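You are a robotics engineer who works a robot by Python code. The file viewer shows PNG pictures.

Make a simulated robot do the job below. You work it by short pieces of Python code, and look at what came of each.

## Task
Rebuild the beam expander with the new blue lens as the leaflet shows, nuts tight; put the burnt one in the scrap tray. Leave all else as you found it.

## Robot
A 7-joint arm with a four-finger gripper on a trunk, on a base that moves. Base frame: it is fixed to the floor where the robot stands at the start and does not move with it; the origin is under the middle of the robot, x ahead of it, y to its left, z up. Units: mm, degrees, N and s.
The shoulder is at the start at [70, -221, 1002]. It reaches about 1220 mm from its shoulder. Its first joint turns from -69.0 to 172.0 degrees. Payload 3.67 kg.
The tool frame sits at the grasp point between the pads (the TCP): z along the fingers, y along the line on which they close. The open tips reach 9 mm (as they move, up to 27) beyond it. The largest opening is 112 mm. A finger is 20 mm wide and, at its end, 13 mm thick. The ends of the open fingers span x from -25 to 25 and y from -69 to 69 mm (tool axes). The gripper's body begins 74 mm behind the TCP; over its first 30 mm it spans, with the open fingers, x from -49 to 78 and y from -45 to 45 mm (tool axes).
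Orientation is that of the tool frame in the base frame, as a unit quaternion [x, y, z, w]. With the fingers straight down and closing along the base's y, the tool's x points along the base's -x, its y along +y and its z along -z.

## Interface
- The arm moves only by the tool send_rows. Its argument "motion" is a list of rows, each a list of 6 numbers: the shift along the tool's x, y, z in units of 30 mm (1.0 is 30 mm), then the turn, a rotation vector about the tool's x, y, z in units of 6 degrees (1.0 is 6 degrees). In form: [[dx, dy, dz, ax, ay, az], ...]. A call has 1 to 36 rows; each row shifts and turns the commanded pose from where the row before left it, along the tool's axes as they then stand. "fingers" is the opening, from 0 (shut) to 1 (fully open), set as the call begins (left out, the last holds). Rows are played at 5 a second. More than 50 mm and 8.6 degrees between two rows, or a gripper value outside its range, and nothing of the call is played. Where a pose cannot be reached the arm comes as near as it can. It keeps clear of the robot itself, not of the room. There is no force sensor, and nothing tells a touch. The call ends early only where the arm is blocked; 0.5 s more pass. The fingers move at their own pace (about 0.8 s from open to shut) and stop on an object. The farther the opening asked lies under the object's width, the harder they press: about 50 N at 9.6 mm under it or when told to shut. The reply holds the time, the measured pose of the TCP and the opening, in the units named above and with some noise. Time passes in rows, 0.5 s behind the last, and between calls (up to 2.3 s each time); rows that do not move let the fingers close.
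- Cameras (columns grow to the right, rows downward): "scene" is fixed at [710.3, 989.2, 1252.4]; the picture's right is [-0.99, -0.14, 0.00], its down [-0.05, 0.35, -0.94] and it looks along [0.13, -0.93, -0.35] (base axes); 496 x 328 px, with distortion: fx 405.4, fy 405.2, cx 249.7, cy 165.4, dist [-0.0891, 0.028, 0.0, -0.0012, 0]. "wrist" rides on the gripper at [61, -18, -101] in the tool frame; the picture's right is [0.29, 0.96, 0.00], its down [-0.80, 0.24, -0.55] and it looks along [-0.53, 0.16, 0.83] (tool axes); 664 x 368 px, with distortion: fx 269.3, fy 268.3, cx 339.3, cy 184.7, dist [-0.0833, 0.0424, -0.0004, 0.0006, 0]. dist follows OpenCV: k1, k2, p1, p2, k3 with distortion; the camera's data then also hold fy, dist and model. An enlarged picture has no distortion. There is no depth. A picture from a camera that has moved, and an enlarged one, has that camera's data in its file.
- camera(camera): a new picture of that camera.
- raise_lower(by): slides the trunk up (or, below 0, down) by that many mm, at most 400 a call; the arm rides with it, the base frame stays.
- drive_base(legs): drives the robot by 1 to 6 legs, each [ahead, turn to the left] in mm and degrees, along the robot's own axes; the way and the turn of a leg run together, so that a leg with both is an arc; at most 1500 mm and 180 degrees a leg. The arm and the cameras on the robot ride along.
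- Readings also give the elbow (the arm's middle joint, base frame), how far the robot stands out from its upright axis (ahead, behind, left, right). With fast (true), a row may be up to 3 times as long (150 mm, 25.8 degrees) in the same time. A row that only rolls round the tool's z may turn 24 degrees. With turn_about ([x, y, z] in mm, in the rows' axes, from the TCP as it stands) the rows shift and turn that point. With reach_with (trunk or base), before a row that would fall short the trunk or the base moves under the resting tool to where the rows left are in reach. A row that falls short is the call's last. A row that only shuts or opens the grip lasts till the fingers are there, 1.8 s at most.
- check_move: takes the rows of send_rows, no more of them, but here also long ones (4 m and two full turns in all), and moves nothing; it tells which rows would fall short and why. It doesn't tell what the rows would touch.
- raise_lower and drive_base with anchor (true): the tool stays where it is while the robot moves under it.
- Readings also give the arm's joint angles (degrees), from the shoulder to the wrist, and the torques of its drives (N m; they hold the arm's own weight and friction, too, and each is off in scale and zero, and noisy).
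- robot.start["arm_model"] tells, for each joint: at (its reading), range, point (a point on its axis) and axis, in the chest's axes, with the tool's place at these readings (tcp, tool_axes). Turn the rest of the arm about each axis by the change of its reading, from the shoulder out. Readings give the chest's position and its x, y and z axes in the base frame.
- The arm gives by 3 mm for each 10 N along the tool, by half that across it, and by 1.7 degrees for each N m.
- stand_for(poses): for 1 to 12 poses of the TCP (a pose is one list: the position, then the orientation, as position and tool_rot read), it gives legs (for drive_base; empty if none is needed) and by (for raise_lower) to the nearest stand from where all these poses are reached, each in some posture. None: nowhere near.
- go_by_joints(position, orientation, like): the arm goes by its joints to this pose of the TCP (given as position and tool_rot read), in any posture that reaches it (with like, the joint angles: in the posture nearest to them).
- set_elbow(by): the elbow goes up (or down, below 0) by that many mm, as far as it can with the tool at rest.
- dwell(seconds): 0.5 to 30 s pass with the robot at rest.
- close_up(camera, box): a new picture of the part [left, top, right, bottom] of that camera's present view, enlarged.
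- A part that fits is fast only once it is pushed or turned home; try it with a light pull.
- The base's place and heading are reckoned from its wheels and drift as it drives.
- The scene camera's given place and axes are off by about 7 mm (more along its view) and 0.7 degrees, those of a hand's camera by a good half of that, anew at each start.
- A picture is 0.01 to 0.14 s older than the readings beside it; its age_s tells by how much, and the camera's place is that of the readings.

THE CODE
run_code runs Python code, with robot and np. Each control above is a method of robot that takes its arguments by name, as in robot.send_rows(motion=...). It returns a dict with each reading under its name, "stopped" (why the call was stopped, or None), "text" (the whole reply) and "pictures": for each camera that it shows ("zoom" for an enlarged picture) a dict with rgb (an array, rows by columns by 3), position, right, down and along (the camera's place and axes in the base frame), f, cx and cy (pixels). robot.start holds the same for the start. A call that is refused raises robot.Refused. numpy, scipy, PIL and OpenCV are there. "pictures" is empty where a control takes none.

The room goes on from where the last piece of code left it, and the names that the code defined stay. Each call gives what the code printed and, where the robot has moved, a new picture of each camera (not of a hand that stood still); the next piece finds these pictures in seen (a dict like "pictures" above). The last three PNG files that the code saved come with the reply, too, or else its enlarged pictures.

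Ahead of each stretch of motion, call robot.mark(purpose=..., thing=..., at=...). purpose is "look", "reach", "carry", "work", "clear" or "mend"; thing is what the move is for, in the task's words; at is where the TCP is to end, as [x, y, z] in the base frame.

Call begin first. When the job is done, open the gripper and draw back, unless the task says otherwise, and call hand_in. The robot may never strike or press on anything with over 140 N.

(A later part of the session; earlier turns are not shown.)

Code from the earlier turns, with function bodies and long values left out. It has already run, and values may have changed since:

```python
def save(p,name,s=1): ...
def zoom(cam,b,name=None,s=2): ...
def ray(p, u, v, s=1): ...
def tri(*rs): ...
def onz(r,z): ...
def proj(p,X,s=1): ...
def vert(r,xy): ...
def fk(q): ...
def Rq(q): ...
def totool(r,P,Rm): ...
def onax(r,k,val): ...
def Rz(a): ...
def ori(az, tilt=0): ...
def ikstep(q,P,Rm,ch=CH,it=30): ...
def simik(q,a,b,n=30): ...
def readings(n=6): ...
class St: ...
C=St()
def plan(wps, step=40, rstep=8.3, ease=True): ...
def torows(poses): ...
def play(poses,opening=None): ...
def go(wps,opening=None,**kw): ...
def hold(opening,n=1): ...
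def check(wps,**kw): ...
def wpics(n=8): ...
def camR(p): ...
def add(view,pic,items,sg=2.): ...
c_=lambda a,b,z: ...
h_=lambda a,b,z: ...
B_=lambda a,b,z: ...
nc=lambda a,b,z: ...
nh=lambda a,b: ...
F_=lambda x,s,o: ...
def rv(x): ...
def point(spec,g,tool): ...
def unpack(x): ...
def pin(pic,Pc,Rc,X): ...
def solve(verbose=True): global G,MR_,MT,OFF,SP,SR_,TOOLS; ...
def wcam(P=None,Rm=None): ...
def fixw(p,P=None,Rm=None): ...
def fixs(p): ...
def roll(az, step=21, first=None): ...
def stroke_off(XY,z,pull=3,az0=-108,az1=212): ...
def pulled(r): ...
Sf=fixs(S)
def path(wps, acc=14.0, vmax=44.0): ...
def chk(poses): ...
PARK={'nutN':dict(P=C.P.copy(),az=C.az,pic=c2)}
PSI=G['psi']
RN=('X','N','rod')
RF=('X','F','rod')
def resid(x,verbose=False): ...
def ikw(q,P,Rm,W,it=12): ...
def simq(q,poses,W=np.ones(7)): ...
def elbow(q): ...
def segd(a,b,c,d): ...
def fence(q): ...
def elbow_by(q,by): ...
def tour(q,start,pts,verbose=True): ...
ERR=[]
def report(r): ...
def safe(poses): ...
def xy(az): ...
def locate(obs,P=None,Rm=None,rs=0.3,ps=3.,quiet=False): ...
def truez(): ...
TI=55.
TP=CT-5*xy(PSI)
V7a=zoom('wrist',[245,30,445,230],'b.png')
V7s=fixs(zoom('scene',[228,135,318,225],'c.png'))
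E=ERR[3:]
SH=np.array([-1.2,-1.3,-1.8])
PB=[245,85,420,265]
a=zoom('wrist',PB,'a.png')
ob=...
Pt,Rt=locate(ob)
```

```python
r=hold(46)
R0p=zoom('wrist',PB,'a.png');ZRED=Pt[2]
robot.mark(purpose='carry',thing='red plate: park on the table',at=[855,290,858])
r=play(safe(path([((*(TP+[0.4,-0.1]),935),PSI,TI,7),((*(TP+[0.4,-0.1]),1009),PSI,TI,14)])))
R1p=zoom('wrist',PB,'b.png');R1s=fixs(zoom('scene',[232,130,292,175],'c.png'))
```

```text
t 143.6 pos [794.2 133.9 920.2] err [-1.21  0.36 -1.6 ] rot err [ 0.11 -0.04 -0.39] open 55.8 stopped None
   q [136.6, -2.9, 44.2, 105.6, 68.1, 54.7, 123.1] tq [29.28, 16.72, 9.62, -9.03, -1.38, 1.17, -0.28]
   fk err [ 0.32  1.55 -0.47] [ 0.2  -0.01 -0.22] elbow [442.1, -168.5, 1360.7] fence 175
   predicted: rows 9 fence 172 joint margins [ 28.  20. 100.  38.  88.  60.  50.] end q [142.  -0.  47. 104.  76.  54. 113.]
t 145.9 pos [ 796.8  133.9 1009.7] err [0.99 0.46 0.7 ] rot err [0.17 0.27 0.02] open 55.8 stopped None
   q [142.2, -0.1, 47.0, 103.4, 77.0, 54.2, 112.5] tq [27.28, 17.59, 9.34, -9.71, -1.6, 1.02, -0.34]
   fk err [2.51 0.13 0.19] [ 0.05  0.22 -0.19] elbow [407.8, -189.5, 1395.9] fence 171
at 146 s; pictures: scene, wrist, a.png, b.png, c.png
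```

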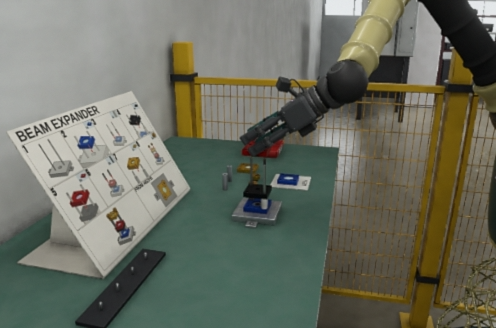

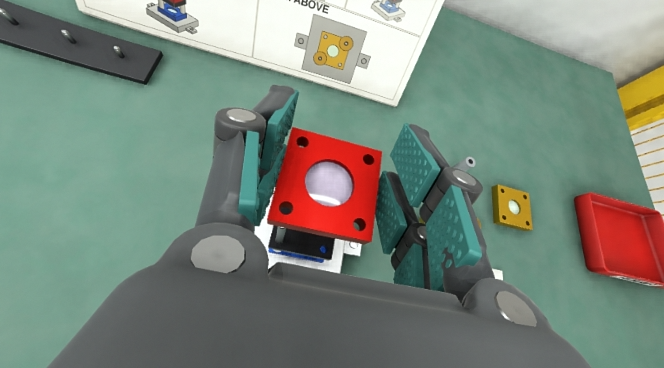

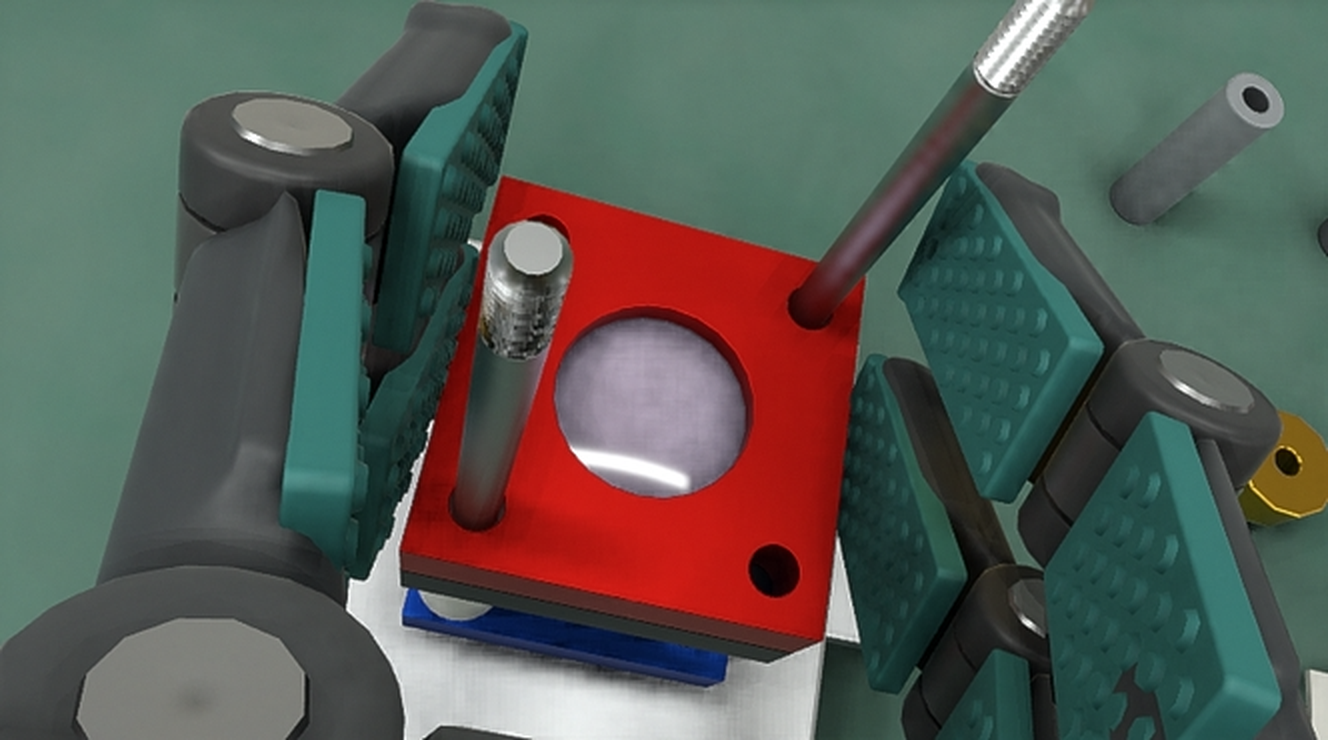

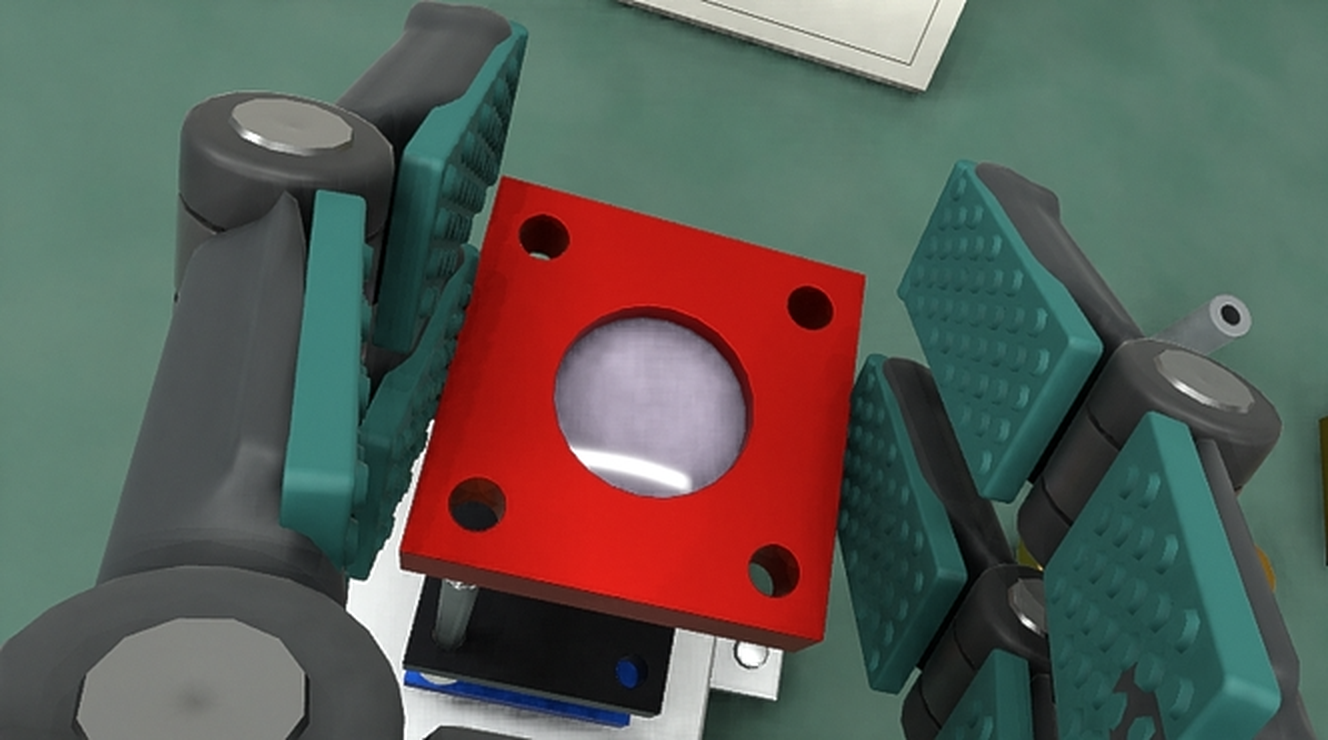

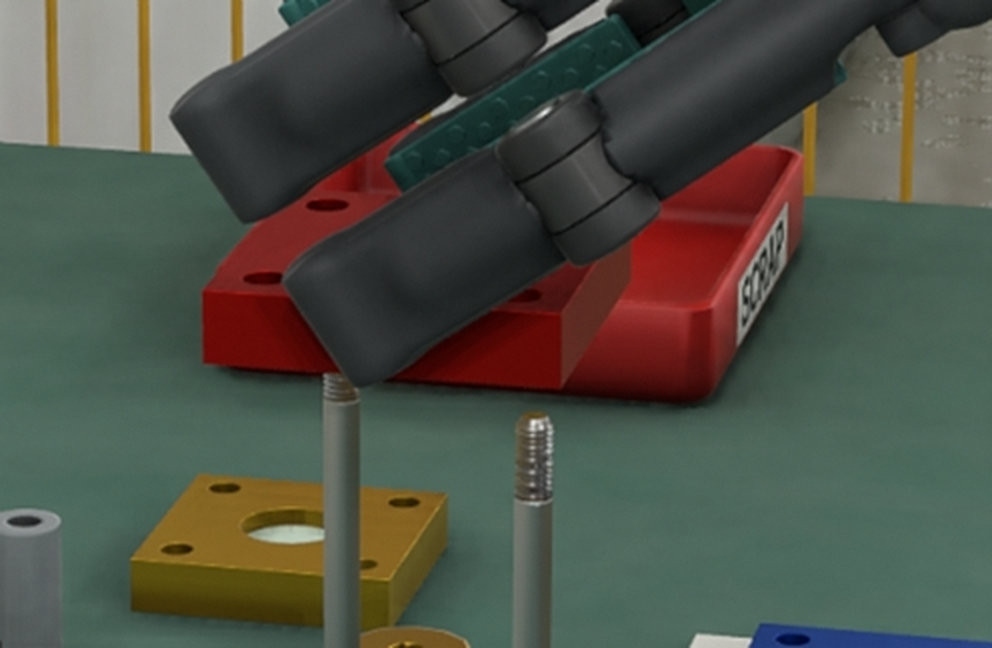

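```python
PR=np.array([858.,266]);PK=np.array([772.,276])
robot.mark(purpose='carry',thing='red plate: park on the table',at=[*PR,857.2])
r=play(safe(path([((*TP,1020),PSI,TI,20,8),((*PR,1014),PSI,TI,44,50),((*PR,872),PSI,TI,44,5),((*PR,857.2),PSI,TI,5)])))
print(truez())
a=zoom('wrist',PB,'a.png');uv=proj(Sf,[*PR,835])[0];b=fixs(zoom('scene',[uv[0]-36,uv[1]-26,uv[0]+36,uv[1]+22],'b.png'))
```

```text
predicted: rows 12 fence 171 joint margins [27.  6. 98. 40. 81. 59. 55.] end q [126. -17.  43.  84.  74.  54. 117.]
t 148.6 pos [859.3 265.3 856. ] err [ 1.3 -0.7 -1.2] rot err [ 0.13  0.37 -0.13] open 55.8 stopped None
   q [121.6, -12.4, 49.1, 83.9, 69.0, 59.7, 114.7] tq [33.58, 19.0, 12.68, -8.37, -1.68, 1.22, -0.26]
   fk err [ 1.44 -1.64 -0.3 ] [ 0.08  0.18 -0.22] elbow [512.0, -84.0, 1245.6] fence 180
856.4480654174218
at 149 s; pictures: scene, wrist, a.png, b.png
```

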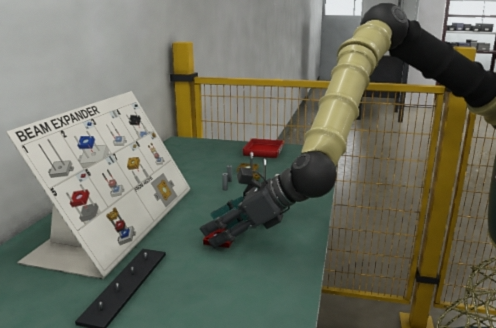

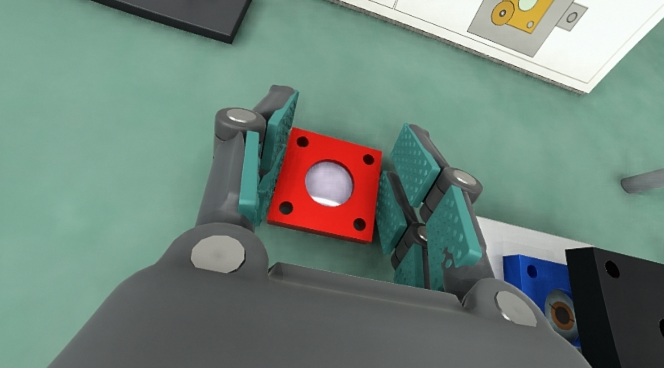

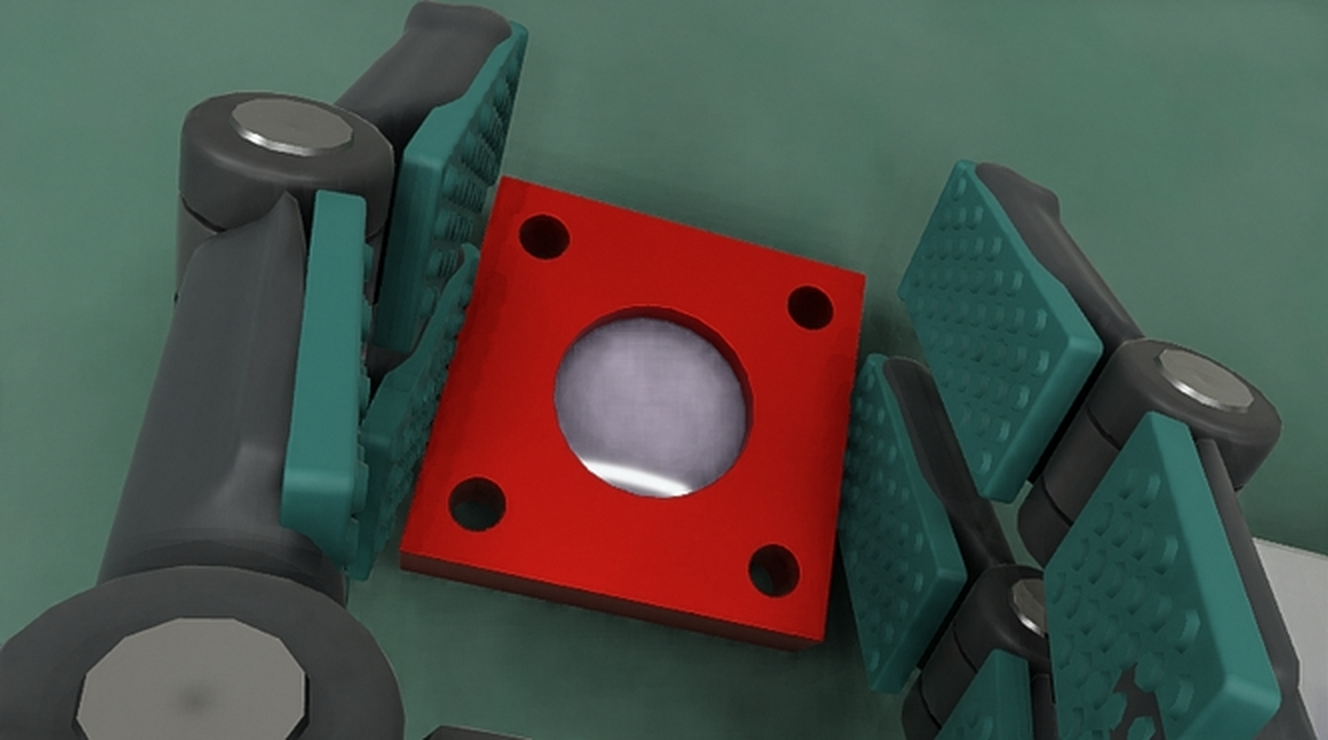

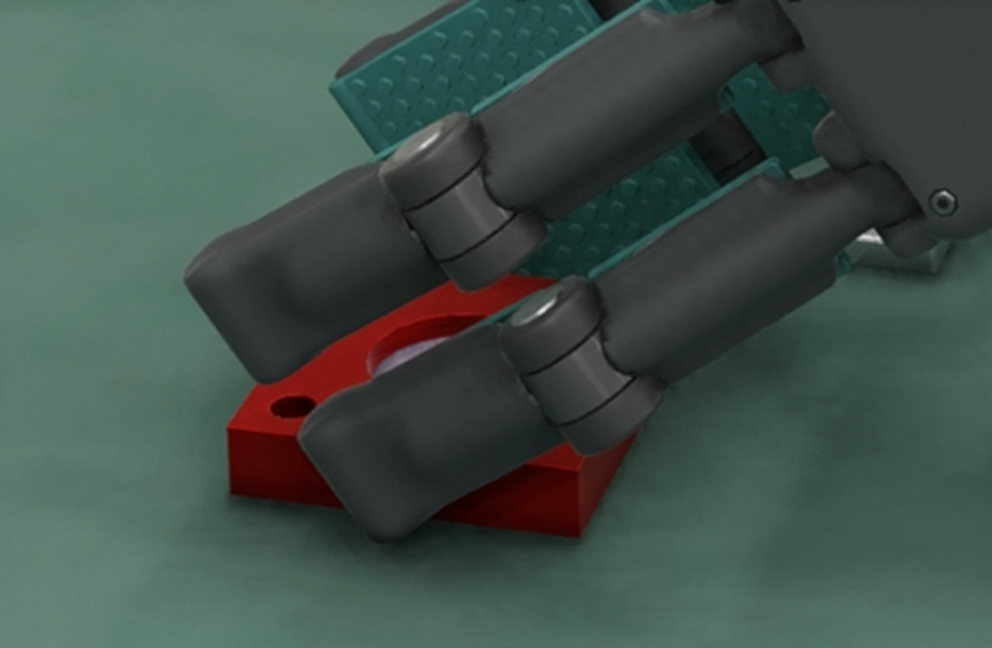

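```python
robot.mark(purpose='clear',thing='red plate',at=[*PR,885])
r=hold(70)
a=zoom('wrist',PB,'a.png');PARK['red']=dict(P=C.P.copy(),az=C.az,pic=a)
robot.mark(purpose='reach',thing='black plate',at=[*TP,910])
B1=TP-22*xy(PSI)
r=play(safe(path([((*(PR-6*xy(PSI)),885),PSI,TI,25,8),((PR[0]-40,PR[1]+4,1024),PSI,TI,44,60),((*B1,1026),PSI,TI,44,16),((*TP,930),PSI,TI,30,10),((*TP,910.2),PSI,TI,10)])))
K0=zoom('wrist',PB,'b.png');b=fixs(zoom('scene',[232,165,292,210],'c.png'))
```

```text
t 149.2 pos [858.5 265.4 856.5] err [ 0.5 -0.6 -0.7] rot err [ 0.13  0.37 -0.13] open 70.0 stopped None
   q [121.6, -12.5, 49.1, 83.9, 69.1, 59.7, 114.7] tq [32.55, 19.34, 11.88, -8.19, -1.52, 1.06, -0.29]
   fk err [ 0.44 -0.73 -0.94] [ 0.05  0.25 -0.19] elbow [510.4, -81.5, 1249.5] fence 180
   predicted: rows 14 fence 163 joint margins [32. 11. 91. 38. 86. 52. 51.] end q [131.   1.  49. 106.  64.  61. 121.]
t 152.4 pos [794.8 135.2 909.1] err [-0.61  1.66 -1.1 ] rot err [ 0.13  0.37 -0.13] open 70.0 stopped None
   q [130.7, 1.6, 49.8, 105.6, 64.3, 61.8, 120.0] tq [30.4, 13.57, 12.91, -7.79, -1.46, 1.16, -0.26]
   fk err [-0.7   0.05 -1.07] [-0.01  0.28 -0.25] elbow [479.9, -205.6, 1326.0] fence 168
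at 152 s; pictures: scene, wrist, a.png, b.png, c.png
```

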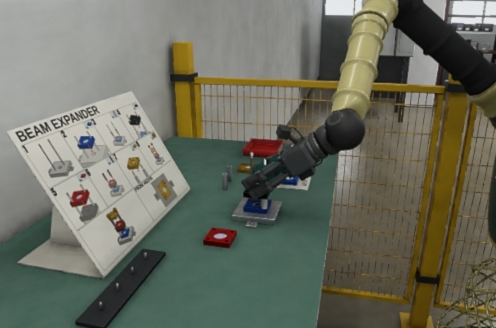

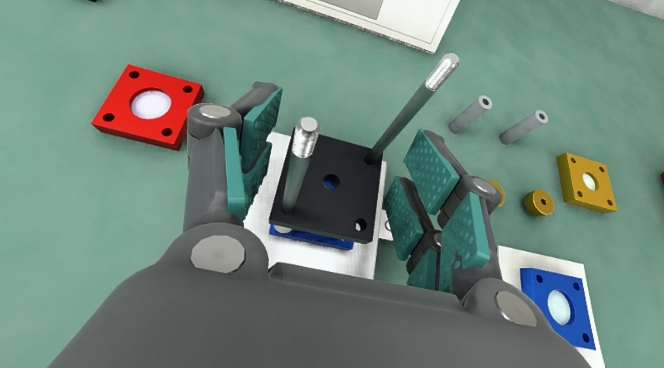

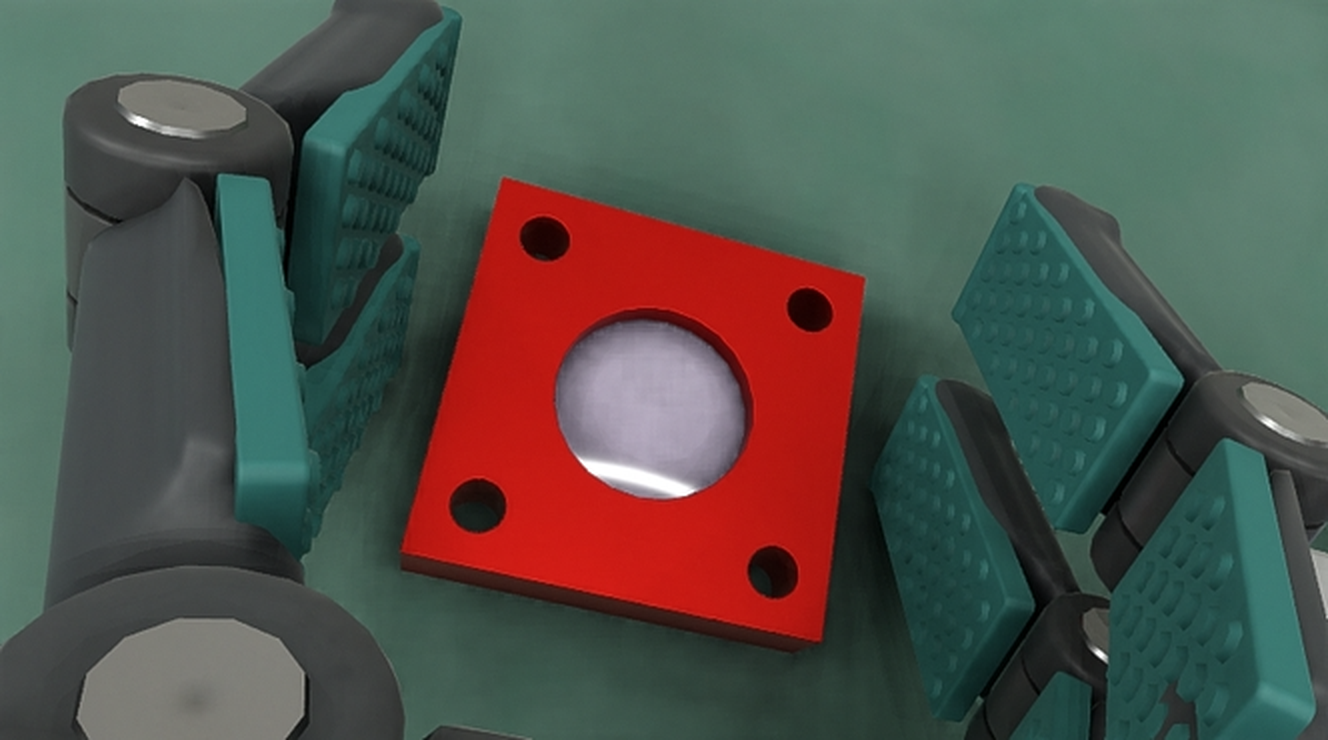

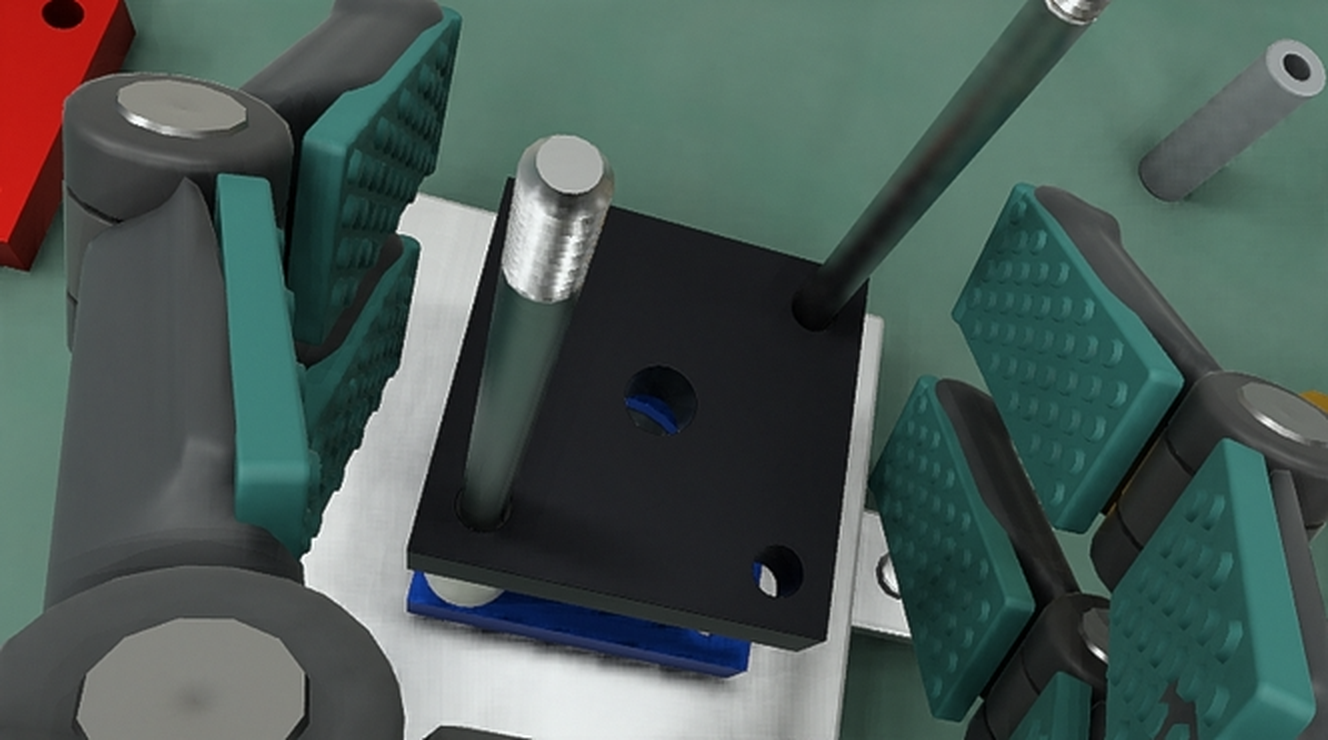

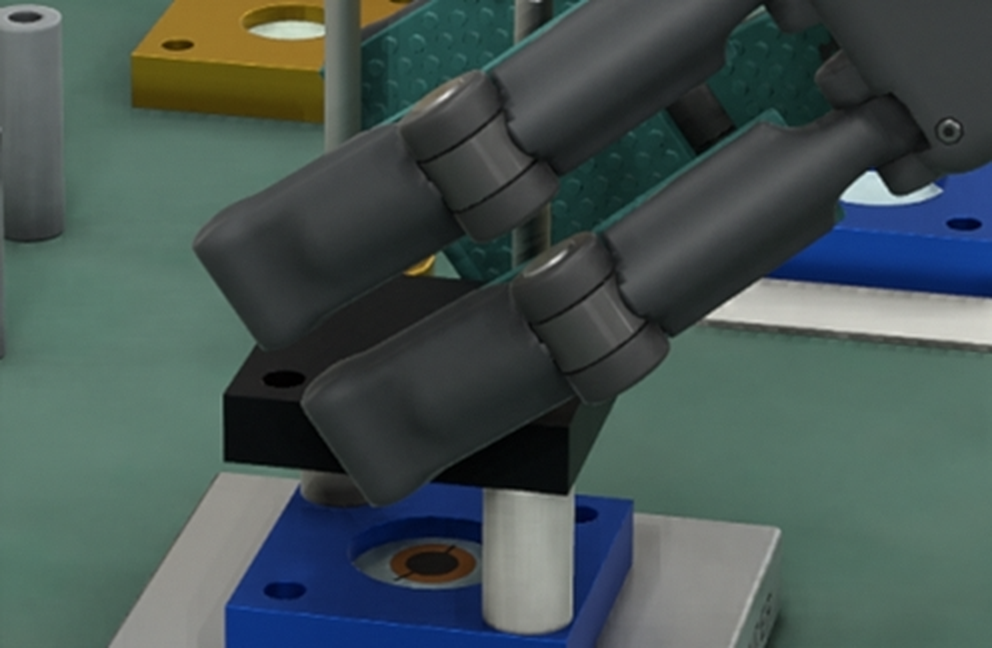

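```python
r=hold(46)
K1=zoom('wrist',PB,'a.png')
assert 54<r['opening']<58
robot.mark(purpose='carry',thing='black plate: park on the table',at=[*PK,857.6])
U=TP+[-0.6,-0.4]
r=play(safe(path([((*U,922),PSI,TI,8),((*U,1008),PSI,TI,18),((*U,1022),PSI,TI,22,8),((*PK,1016),PSI,TI,44,50),((*PK,872),PSI,TI,44,5),((*PK,857.6),PSI,TI,5)])))
print(truez())
a=zoom('wrist',PB,'b.png');uv=proj(Sf,[*PK,835])[0];b=fixs(zoom('scene',[uv[0]-36,uv[1]-26,uv[0]+36,uv[1]+22],'c.png'))
```

```text
t 152.9 pos [795.9 134.8 910.2] err [0.49 1.26 0.  ] rot err [ 0.12  0.27 -0.13] open 56.1 stopped None
   q [130.7, 1.6, 49.8, 105.6, 64.3, 61.8, 120.0] tq [30.12, 12.6, 12.22, -7.2, -1.1, 1.03, -0.28]
   fk err [-0.9   0.04 -0.9 ] [-0.01  0.27 -0.25] elbow [479.9, -205.6, 1326.0] fence 168
   predicted: rows 18 fence 162 joint margins [33.  9. 89. 38. 86. 50. 49.] end q [126. -14.  52.  94.  69.  64. 123.]
t 157.0 pos [773.1 276.5 859. ] err [1.1 0.5 1.4] rot err [-0.04  0.13 -0.09] open 56.1 stopped None
   q [126.1, -13.6, 51.9, 94.0, 69.2, 64.3, 122.5] tq [30.23, 22.41, 11.03, -8.37, -1.58, 1.46, -0.33]
   fk err [-0.47  1.25  1.23] [-0.04  0.09  0.04] elbow [486.2, -75.5, 1275.2] fence 180
858.9137975924924
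at 157 s; pictures: scene, wrist, a.png, b.png, c.png
```

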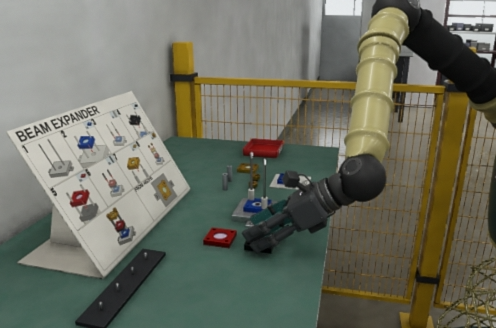

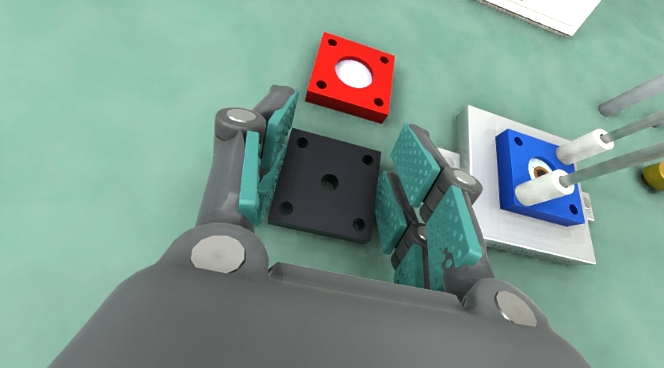

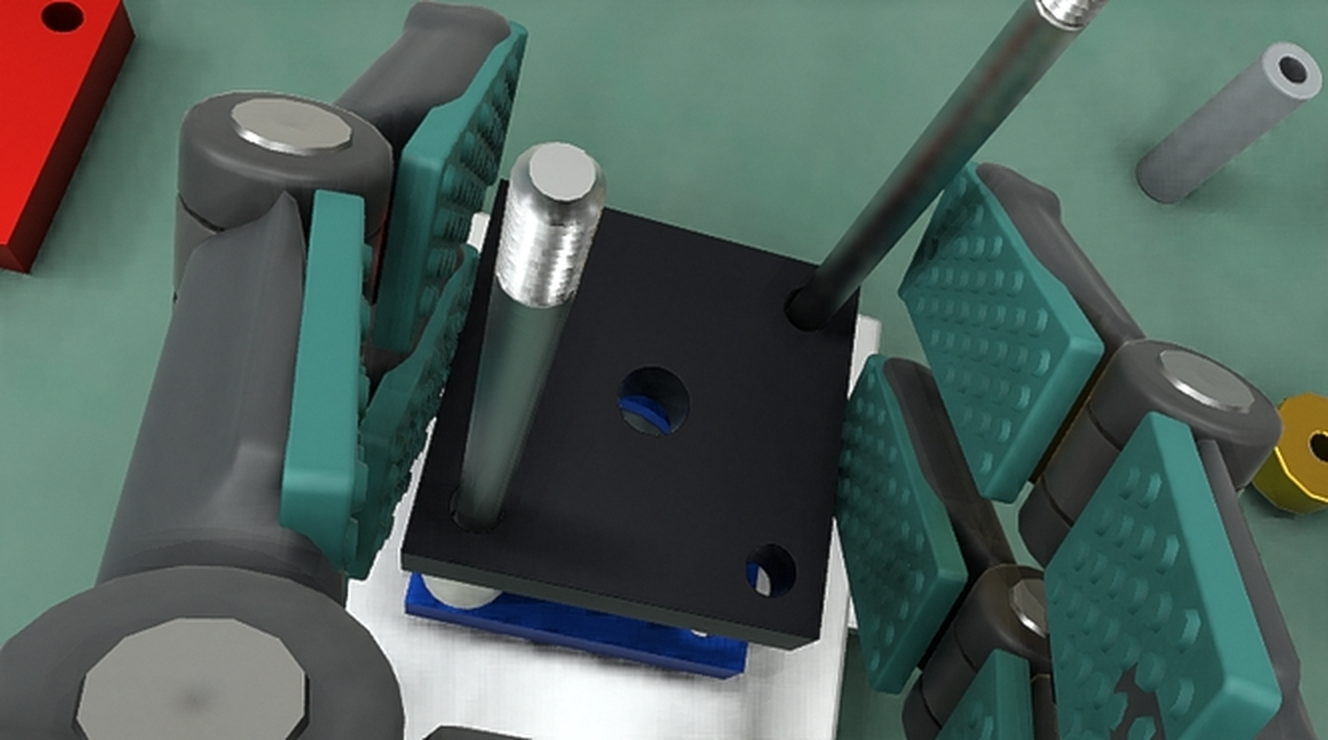

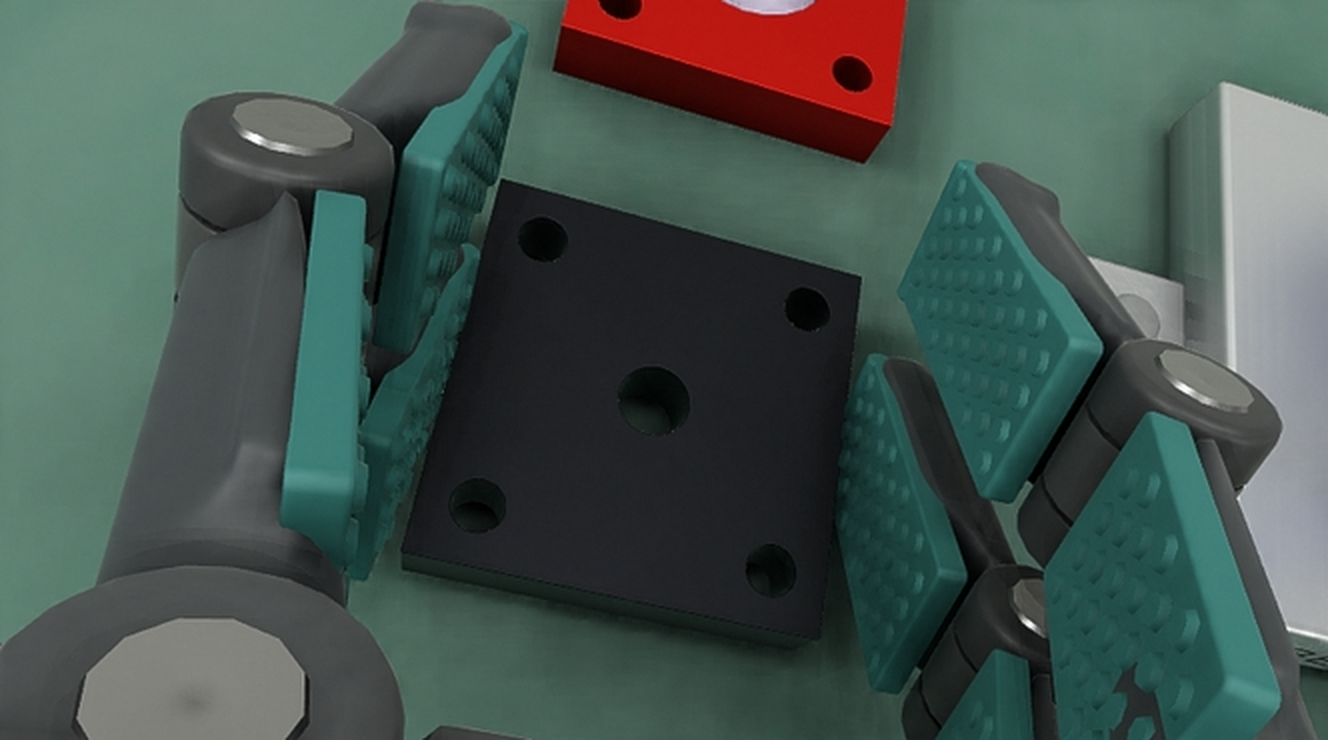

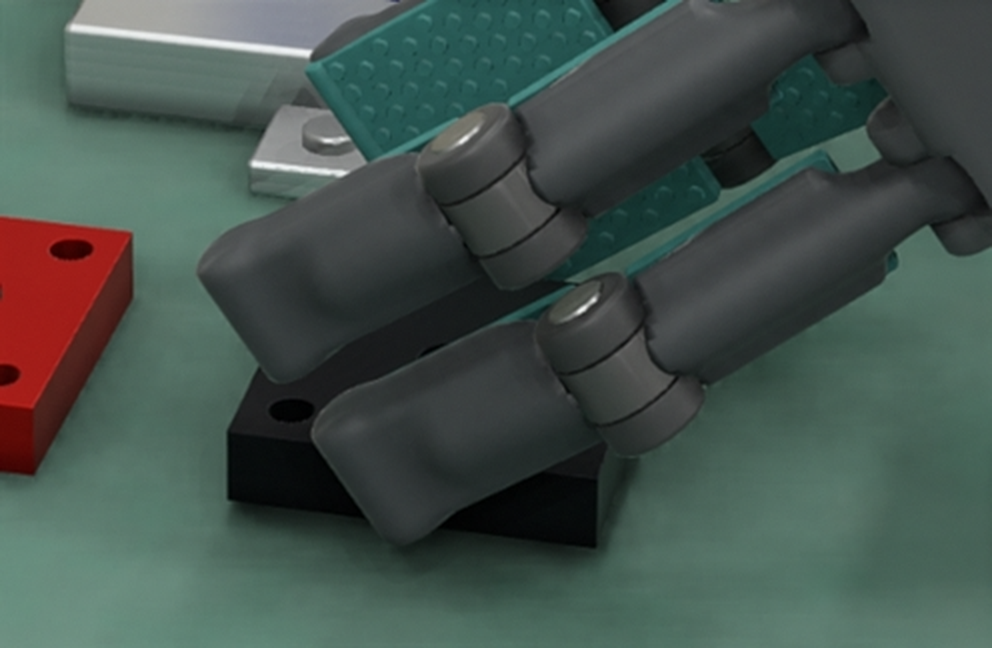

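```python
r=play([(C.P+[0,0,-1.6],C.az,TI)])
robot.mark(purpose='clear',thing='black plate',at=[*PK,885])
r=hold(68)
a=zoom('wrist',PB,'a.png');PARK['black']=dict(P=C.P.copy(),az=C.az,pic=a)
AS=15.
RODN=np.array([G['Nx'],G['Ny']]);RODF=np.array([G['Fx'],G['Fy']])
SN=RODN-5*xy(AS);SF=RODF-5*xy(AS)
robot.mark(purpose='reach',thing='near short spacer',at=[*SN,886])
r=play(safe(path([((*(PK-6*xy(PSI)),885),PSI,TI,25,8),((715,235,945),5,TI,44,40),((*(SN-62*xy(AS)),940),AS,TI,44,20)])))
r=play(safe(path([((*(SN-8*xy(AS)),898),AS,TI,20)])),32)
QB=[255,85,420,275]
V8=zoom('wrist',[215,20,470,275],'b.png');b=fixs(zoom('scene',[232,170,292,215],'c.png'))
```

```text
t 157.5 pos [772.2 276.7 857.3] err [0.2 0.7 1.3] rot err [-0.    0.02  0.07] open 56.1 stopped None
   q [126.0, -13.6, 51.8, 94.1, 69.0, 64.4, 122.8] tq [28.51, 20.49, 11.46, -7.9, -1.45, 0.96, -0.36]
   fk err [-0.65  0.11  1.49] [-0.02 -0.01 -0.07] elbow [488.0, -72.3, 1275.0] fence 180
t 158.1 pos [772.3 276.7 856.8] err [0.3 0.7 0.8] rot err [-0.03  0.28 -0.08] open 68.0 stopped None
   q [125.9, -13.5, 51.8, 94.1, 69.1, 64.3, 122.7] tq [29.8, 20.56, 11.15, -8.32, -1.53, 1.35, -0.28]
   fk err [-0.38 -0.48  0.16] [ 0.02  0.22 -0.09] elbow [486.9, -70.2, 1275.1] fence 180
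   predicted: rows 8 fence 149 joint margins [34. 10. 92. 25. 94. 50. 49.] end q [136.   9.  51. 119.  53.  50. 116.]
t 160.2 pos [719.1 138.9 938. ] err [ 1.12  1.14 -2.  ] rot err [-0.03  0.37 -0.09] open 68.0 stopped None
   q [136.5, 9.0, 50.9, 118.9, 53.1, 49.7, 116.4] tq [26.4, 9.55, 12.97, -7.75, -1.23, 1.11, -0.31]
   fk err [ 0.49  0.03 -1.92] [ 0.04  0.4  -0.19] elbow [445.1, -273.0, 1362.0] fence 149
   predicted: rows 5 fence 150 joint margins [ 34.  30.  96.  25. 112.  65.  55.] end q [131.   7.  49. 112.  49.  48. 116.]
t 161.6 pos [770.4 150.7 897.7] err [ 0.26 -1.03 -0.3 ] rot err [ 0.02  0.37 -0.19] open 32.1 stopped None
   q [130.6, 6.9, 49.2, 112.2, 49.5, 48.2, 115.8] tq [29.74, 10.48, 13.38, -6.97, -1.43, 1.23, -0.14]
   fk err [-0.51 -0.53 -0.17] [ 0.03  0.29 -0.17] elbow [479.4, -253.1, 1322.9] fence 156
at 162 s; pictures: scene, wrist, a.png, b.png, c.png
```

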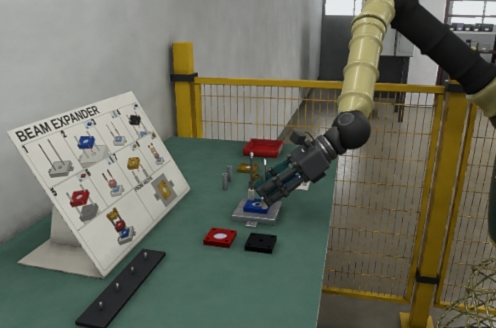

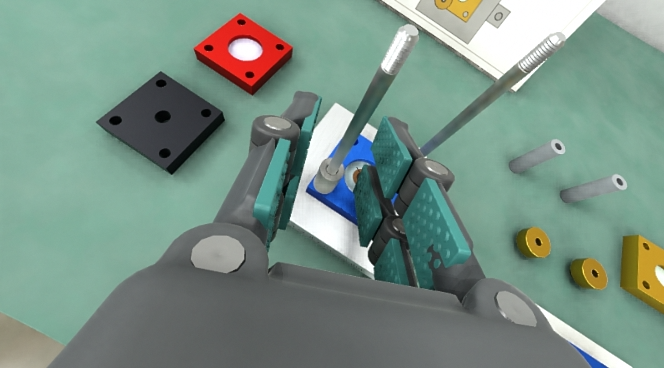

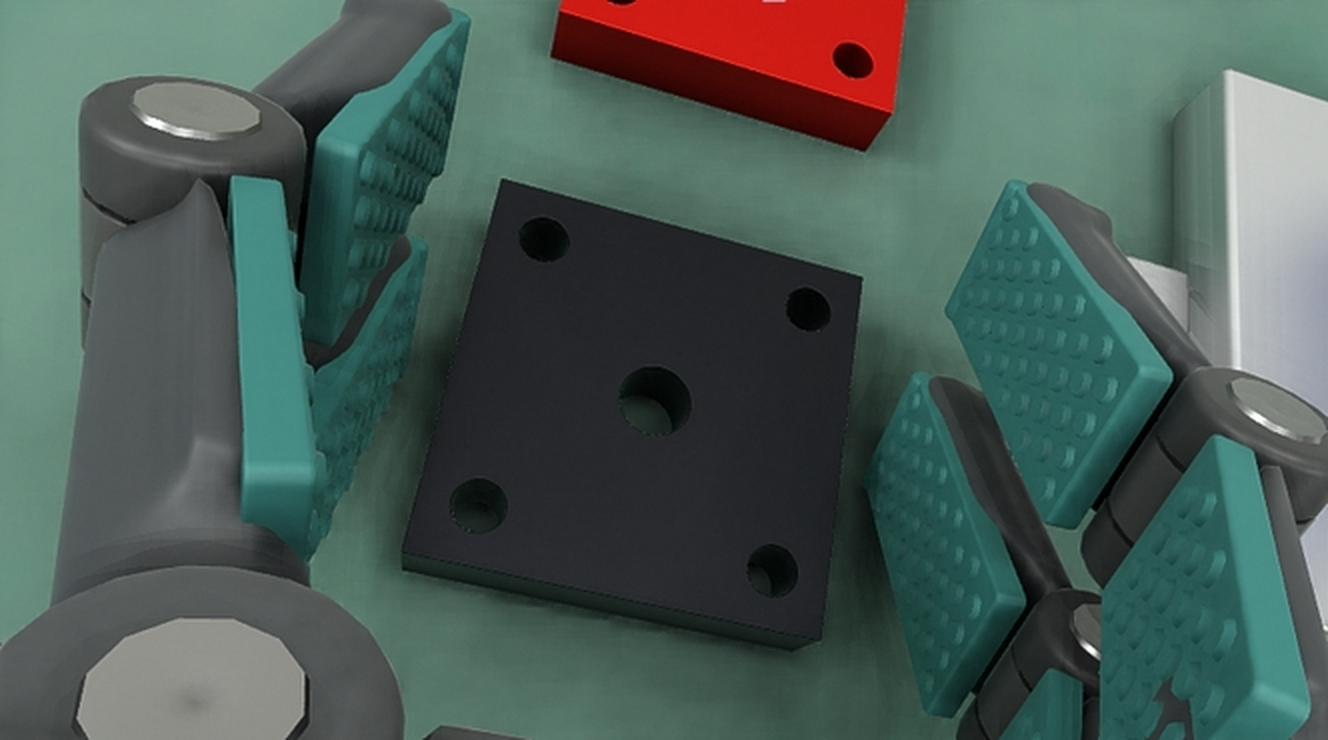

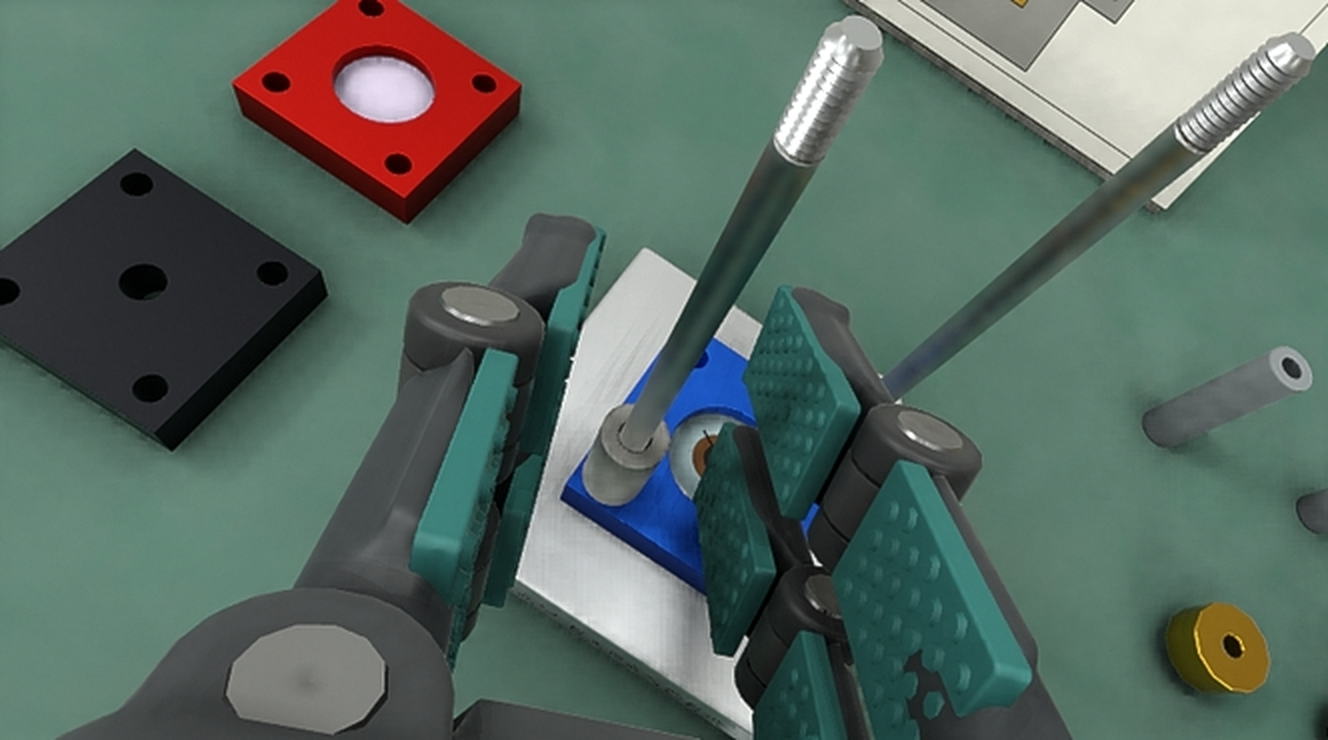

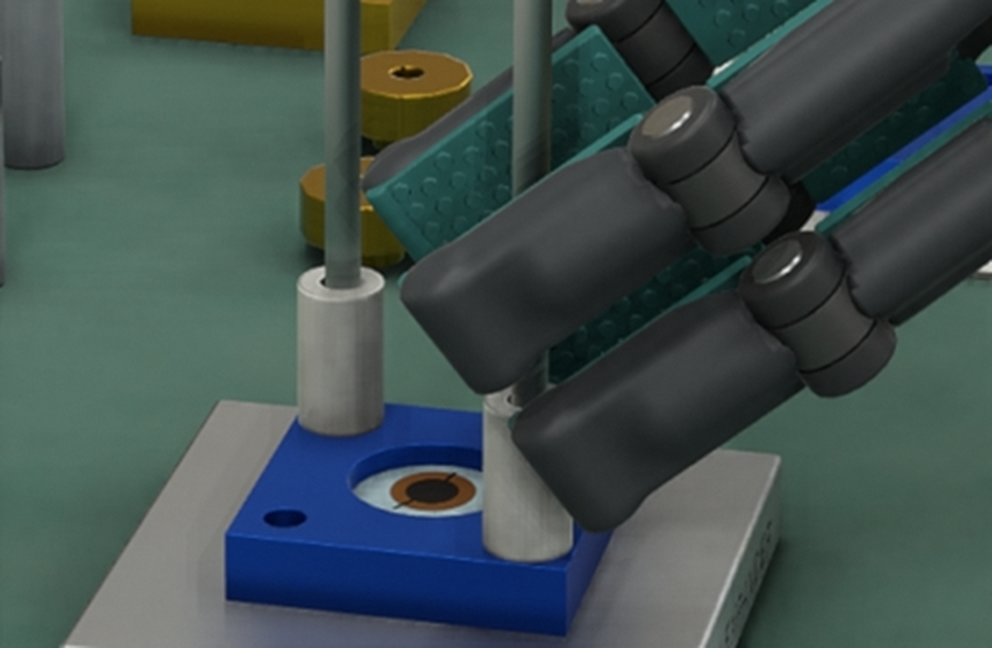

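```python
ob=[(V8,RN,861,33),(V8,RF,1298,46),(V8,c_(-1,1,'bt'),565,483),(V8,c_(-1,1,'bb'),561,499),(V8,B_(1,1,'bb'),644,248),(V8,B_(-1,1,'bb'),515,578)]
Pt,Rt=locate(ob)
w=fixw(V8,Pt,Rt)
print('red holes',[onz(ray(w,u,v,2),832) for u,v in [(275,82),(483,83),(398,163)]],'black',[onz(ray(w,u,v,2),832) for u,v in [(136,184),(272,273),(150,388),(143,282)]])
r=play(safe(path([((*SN,886.3),AS,TI,8)])))
a=zoom('wrist',QB,'a.png')
print(truez())
r=hold(7);zg=truez()
SNp=zoom('wrist',QB,'b.png');b=fixs(zoom('scene',[232,170,292,215],'c.png'))
```

```text
true - cmd [-1.08 -0.18 -0.77] rot [ 0.11  0.07 -0.24] sd [0.41 0.22 0.25 0.15 0.16 0.25] res px [  0.  -0.  -0.  -0.   2.   2.  -0.   2.   2.  -1. -84. -56.]
red holes [array([846.2 , 287.03, 832.  ]), array([881.53, 243.  , 832.  ]), array([842.01, 247.26, 832.  ])] black [array([799.22, 293.7 , 832.  ]), array([794.98, 253.94, 832.  ]), array([755.33, 258.06, 832.  ]), array([777.23, 275.77, 832.  ])]
   predicted: rows 3 fence 156 joint margins [ 40.  29.  98.  32. 115.  67.  56.] end q [129.   6.  49. 111.  48.  48. 116.]
t 162.6 pos [778.1 154.5 885.2] err [ 0.23  0.7  -1.1 ] rot err [-0.07  0.26 -0.  ] open 32.1 stopped None
   q [129.2, 6.5, 48.8, 111.1, 48.4, 48.1, 116.1] tq [30.75, 10.15, 14.46, -6.33, -1.38, 1.16, -0.25]
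   fk err [ 0.2  -0.9  -1.02] [ 0.02  0.34 -0.19] elbow [489.1, -252.4, 1310.8] fence 157
885.2397644891927
t 163.4 pos [777.5 155.3 886. ] err [-0.37  1.5  -0.3 ] rot err [0.01 0.37 0.06] open 13.8 stopped None
   q [129.3, 6.5, 48.8, 111.1, 48.5, 48.0, 116.0] tq [29.4, 10.59, 13.54, -6.71, -1.29, 1.06, -0.25]
   fk err [-0.07 -0.75  0.02] [-0.    0.34 -0.13] elbow [486.2, -250.4, 1311.5] fence 157
at 163 s; pictures: scene, wrist, a.png, b.png, c.png
```

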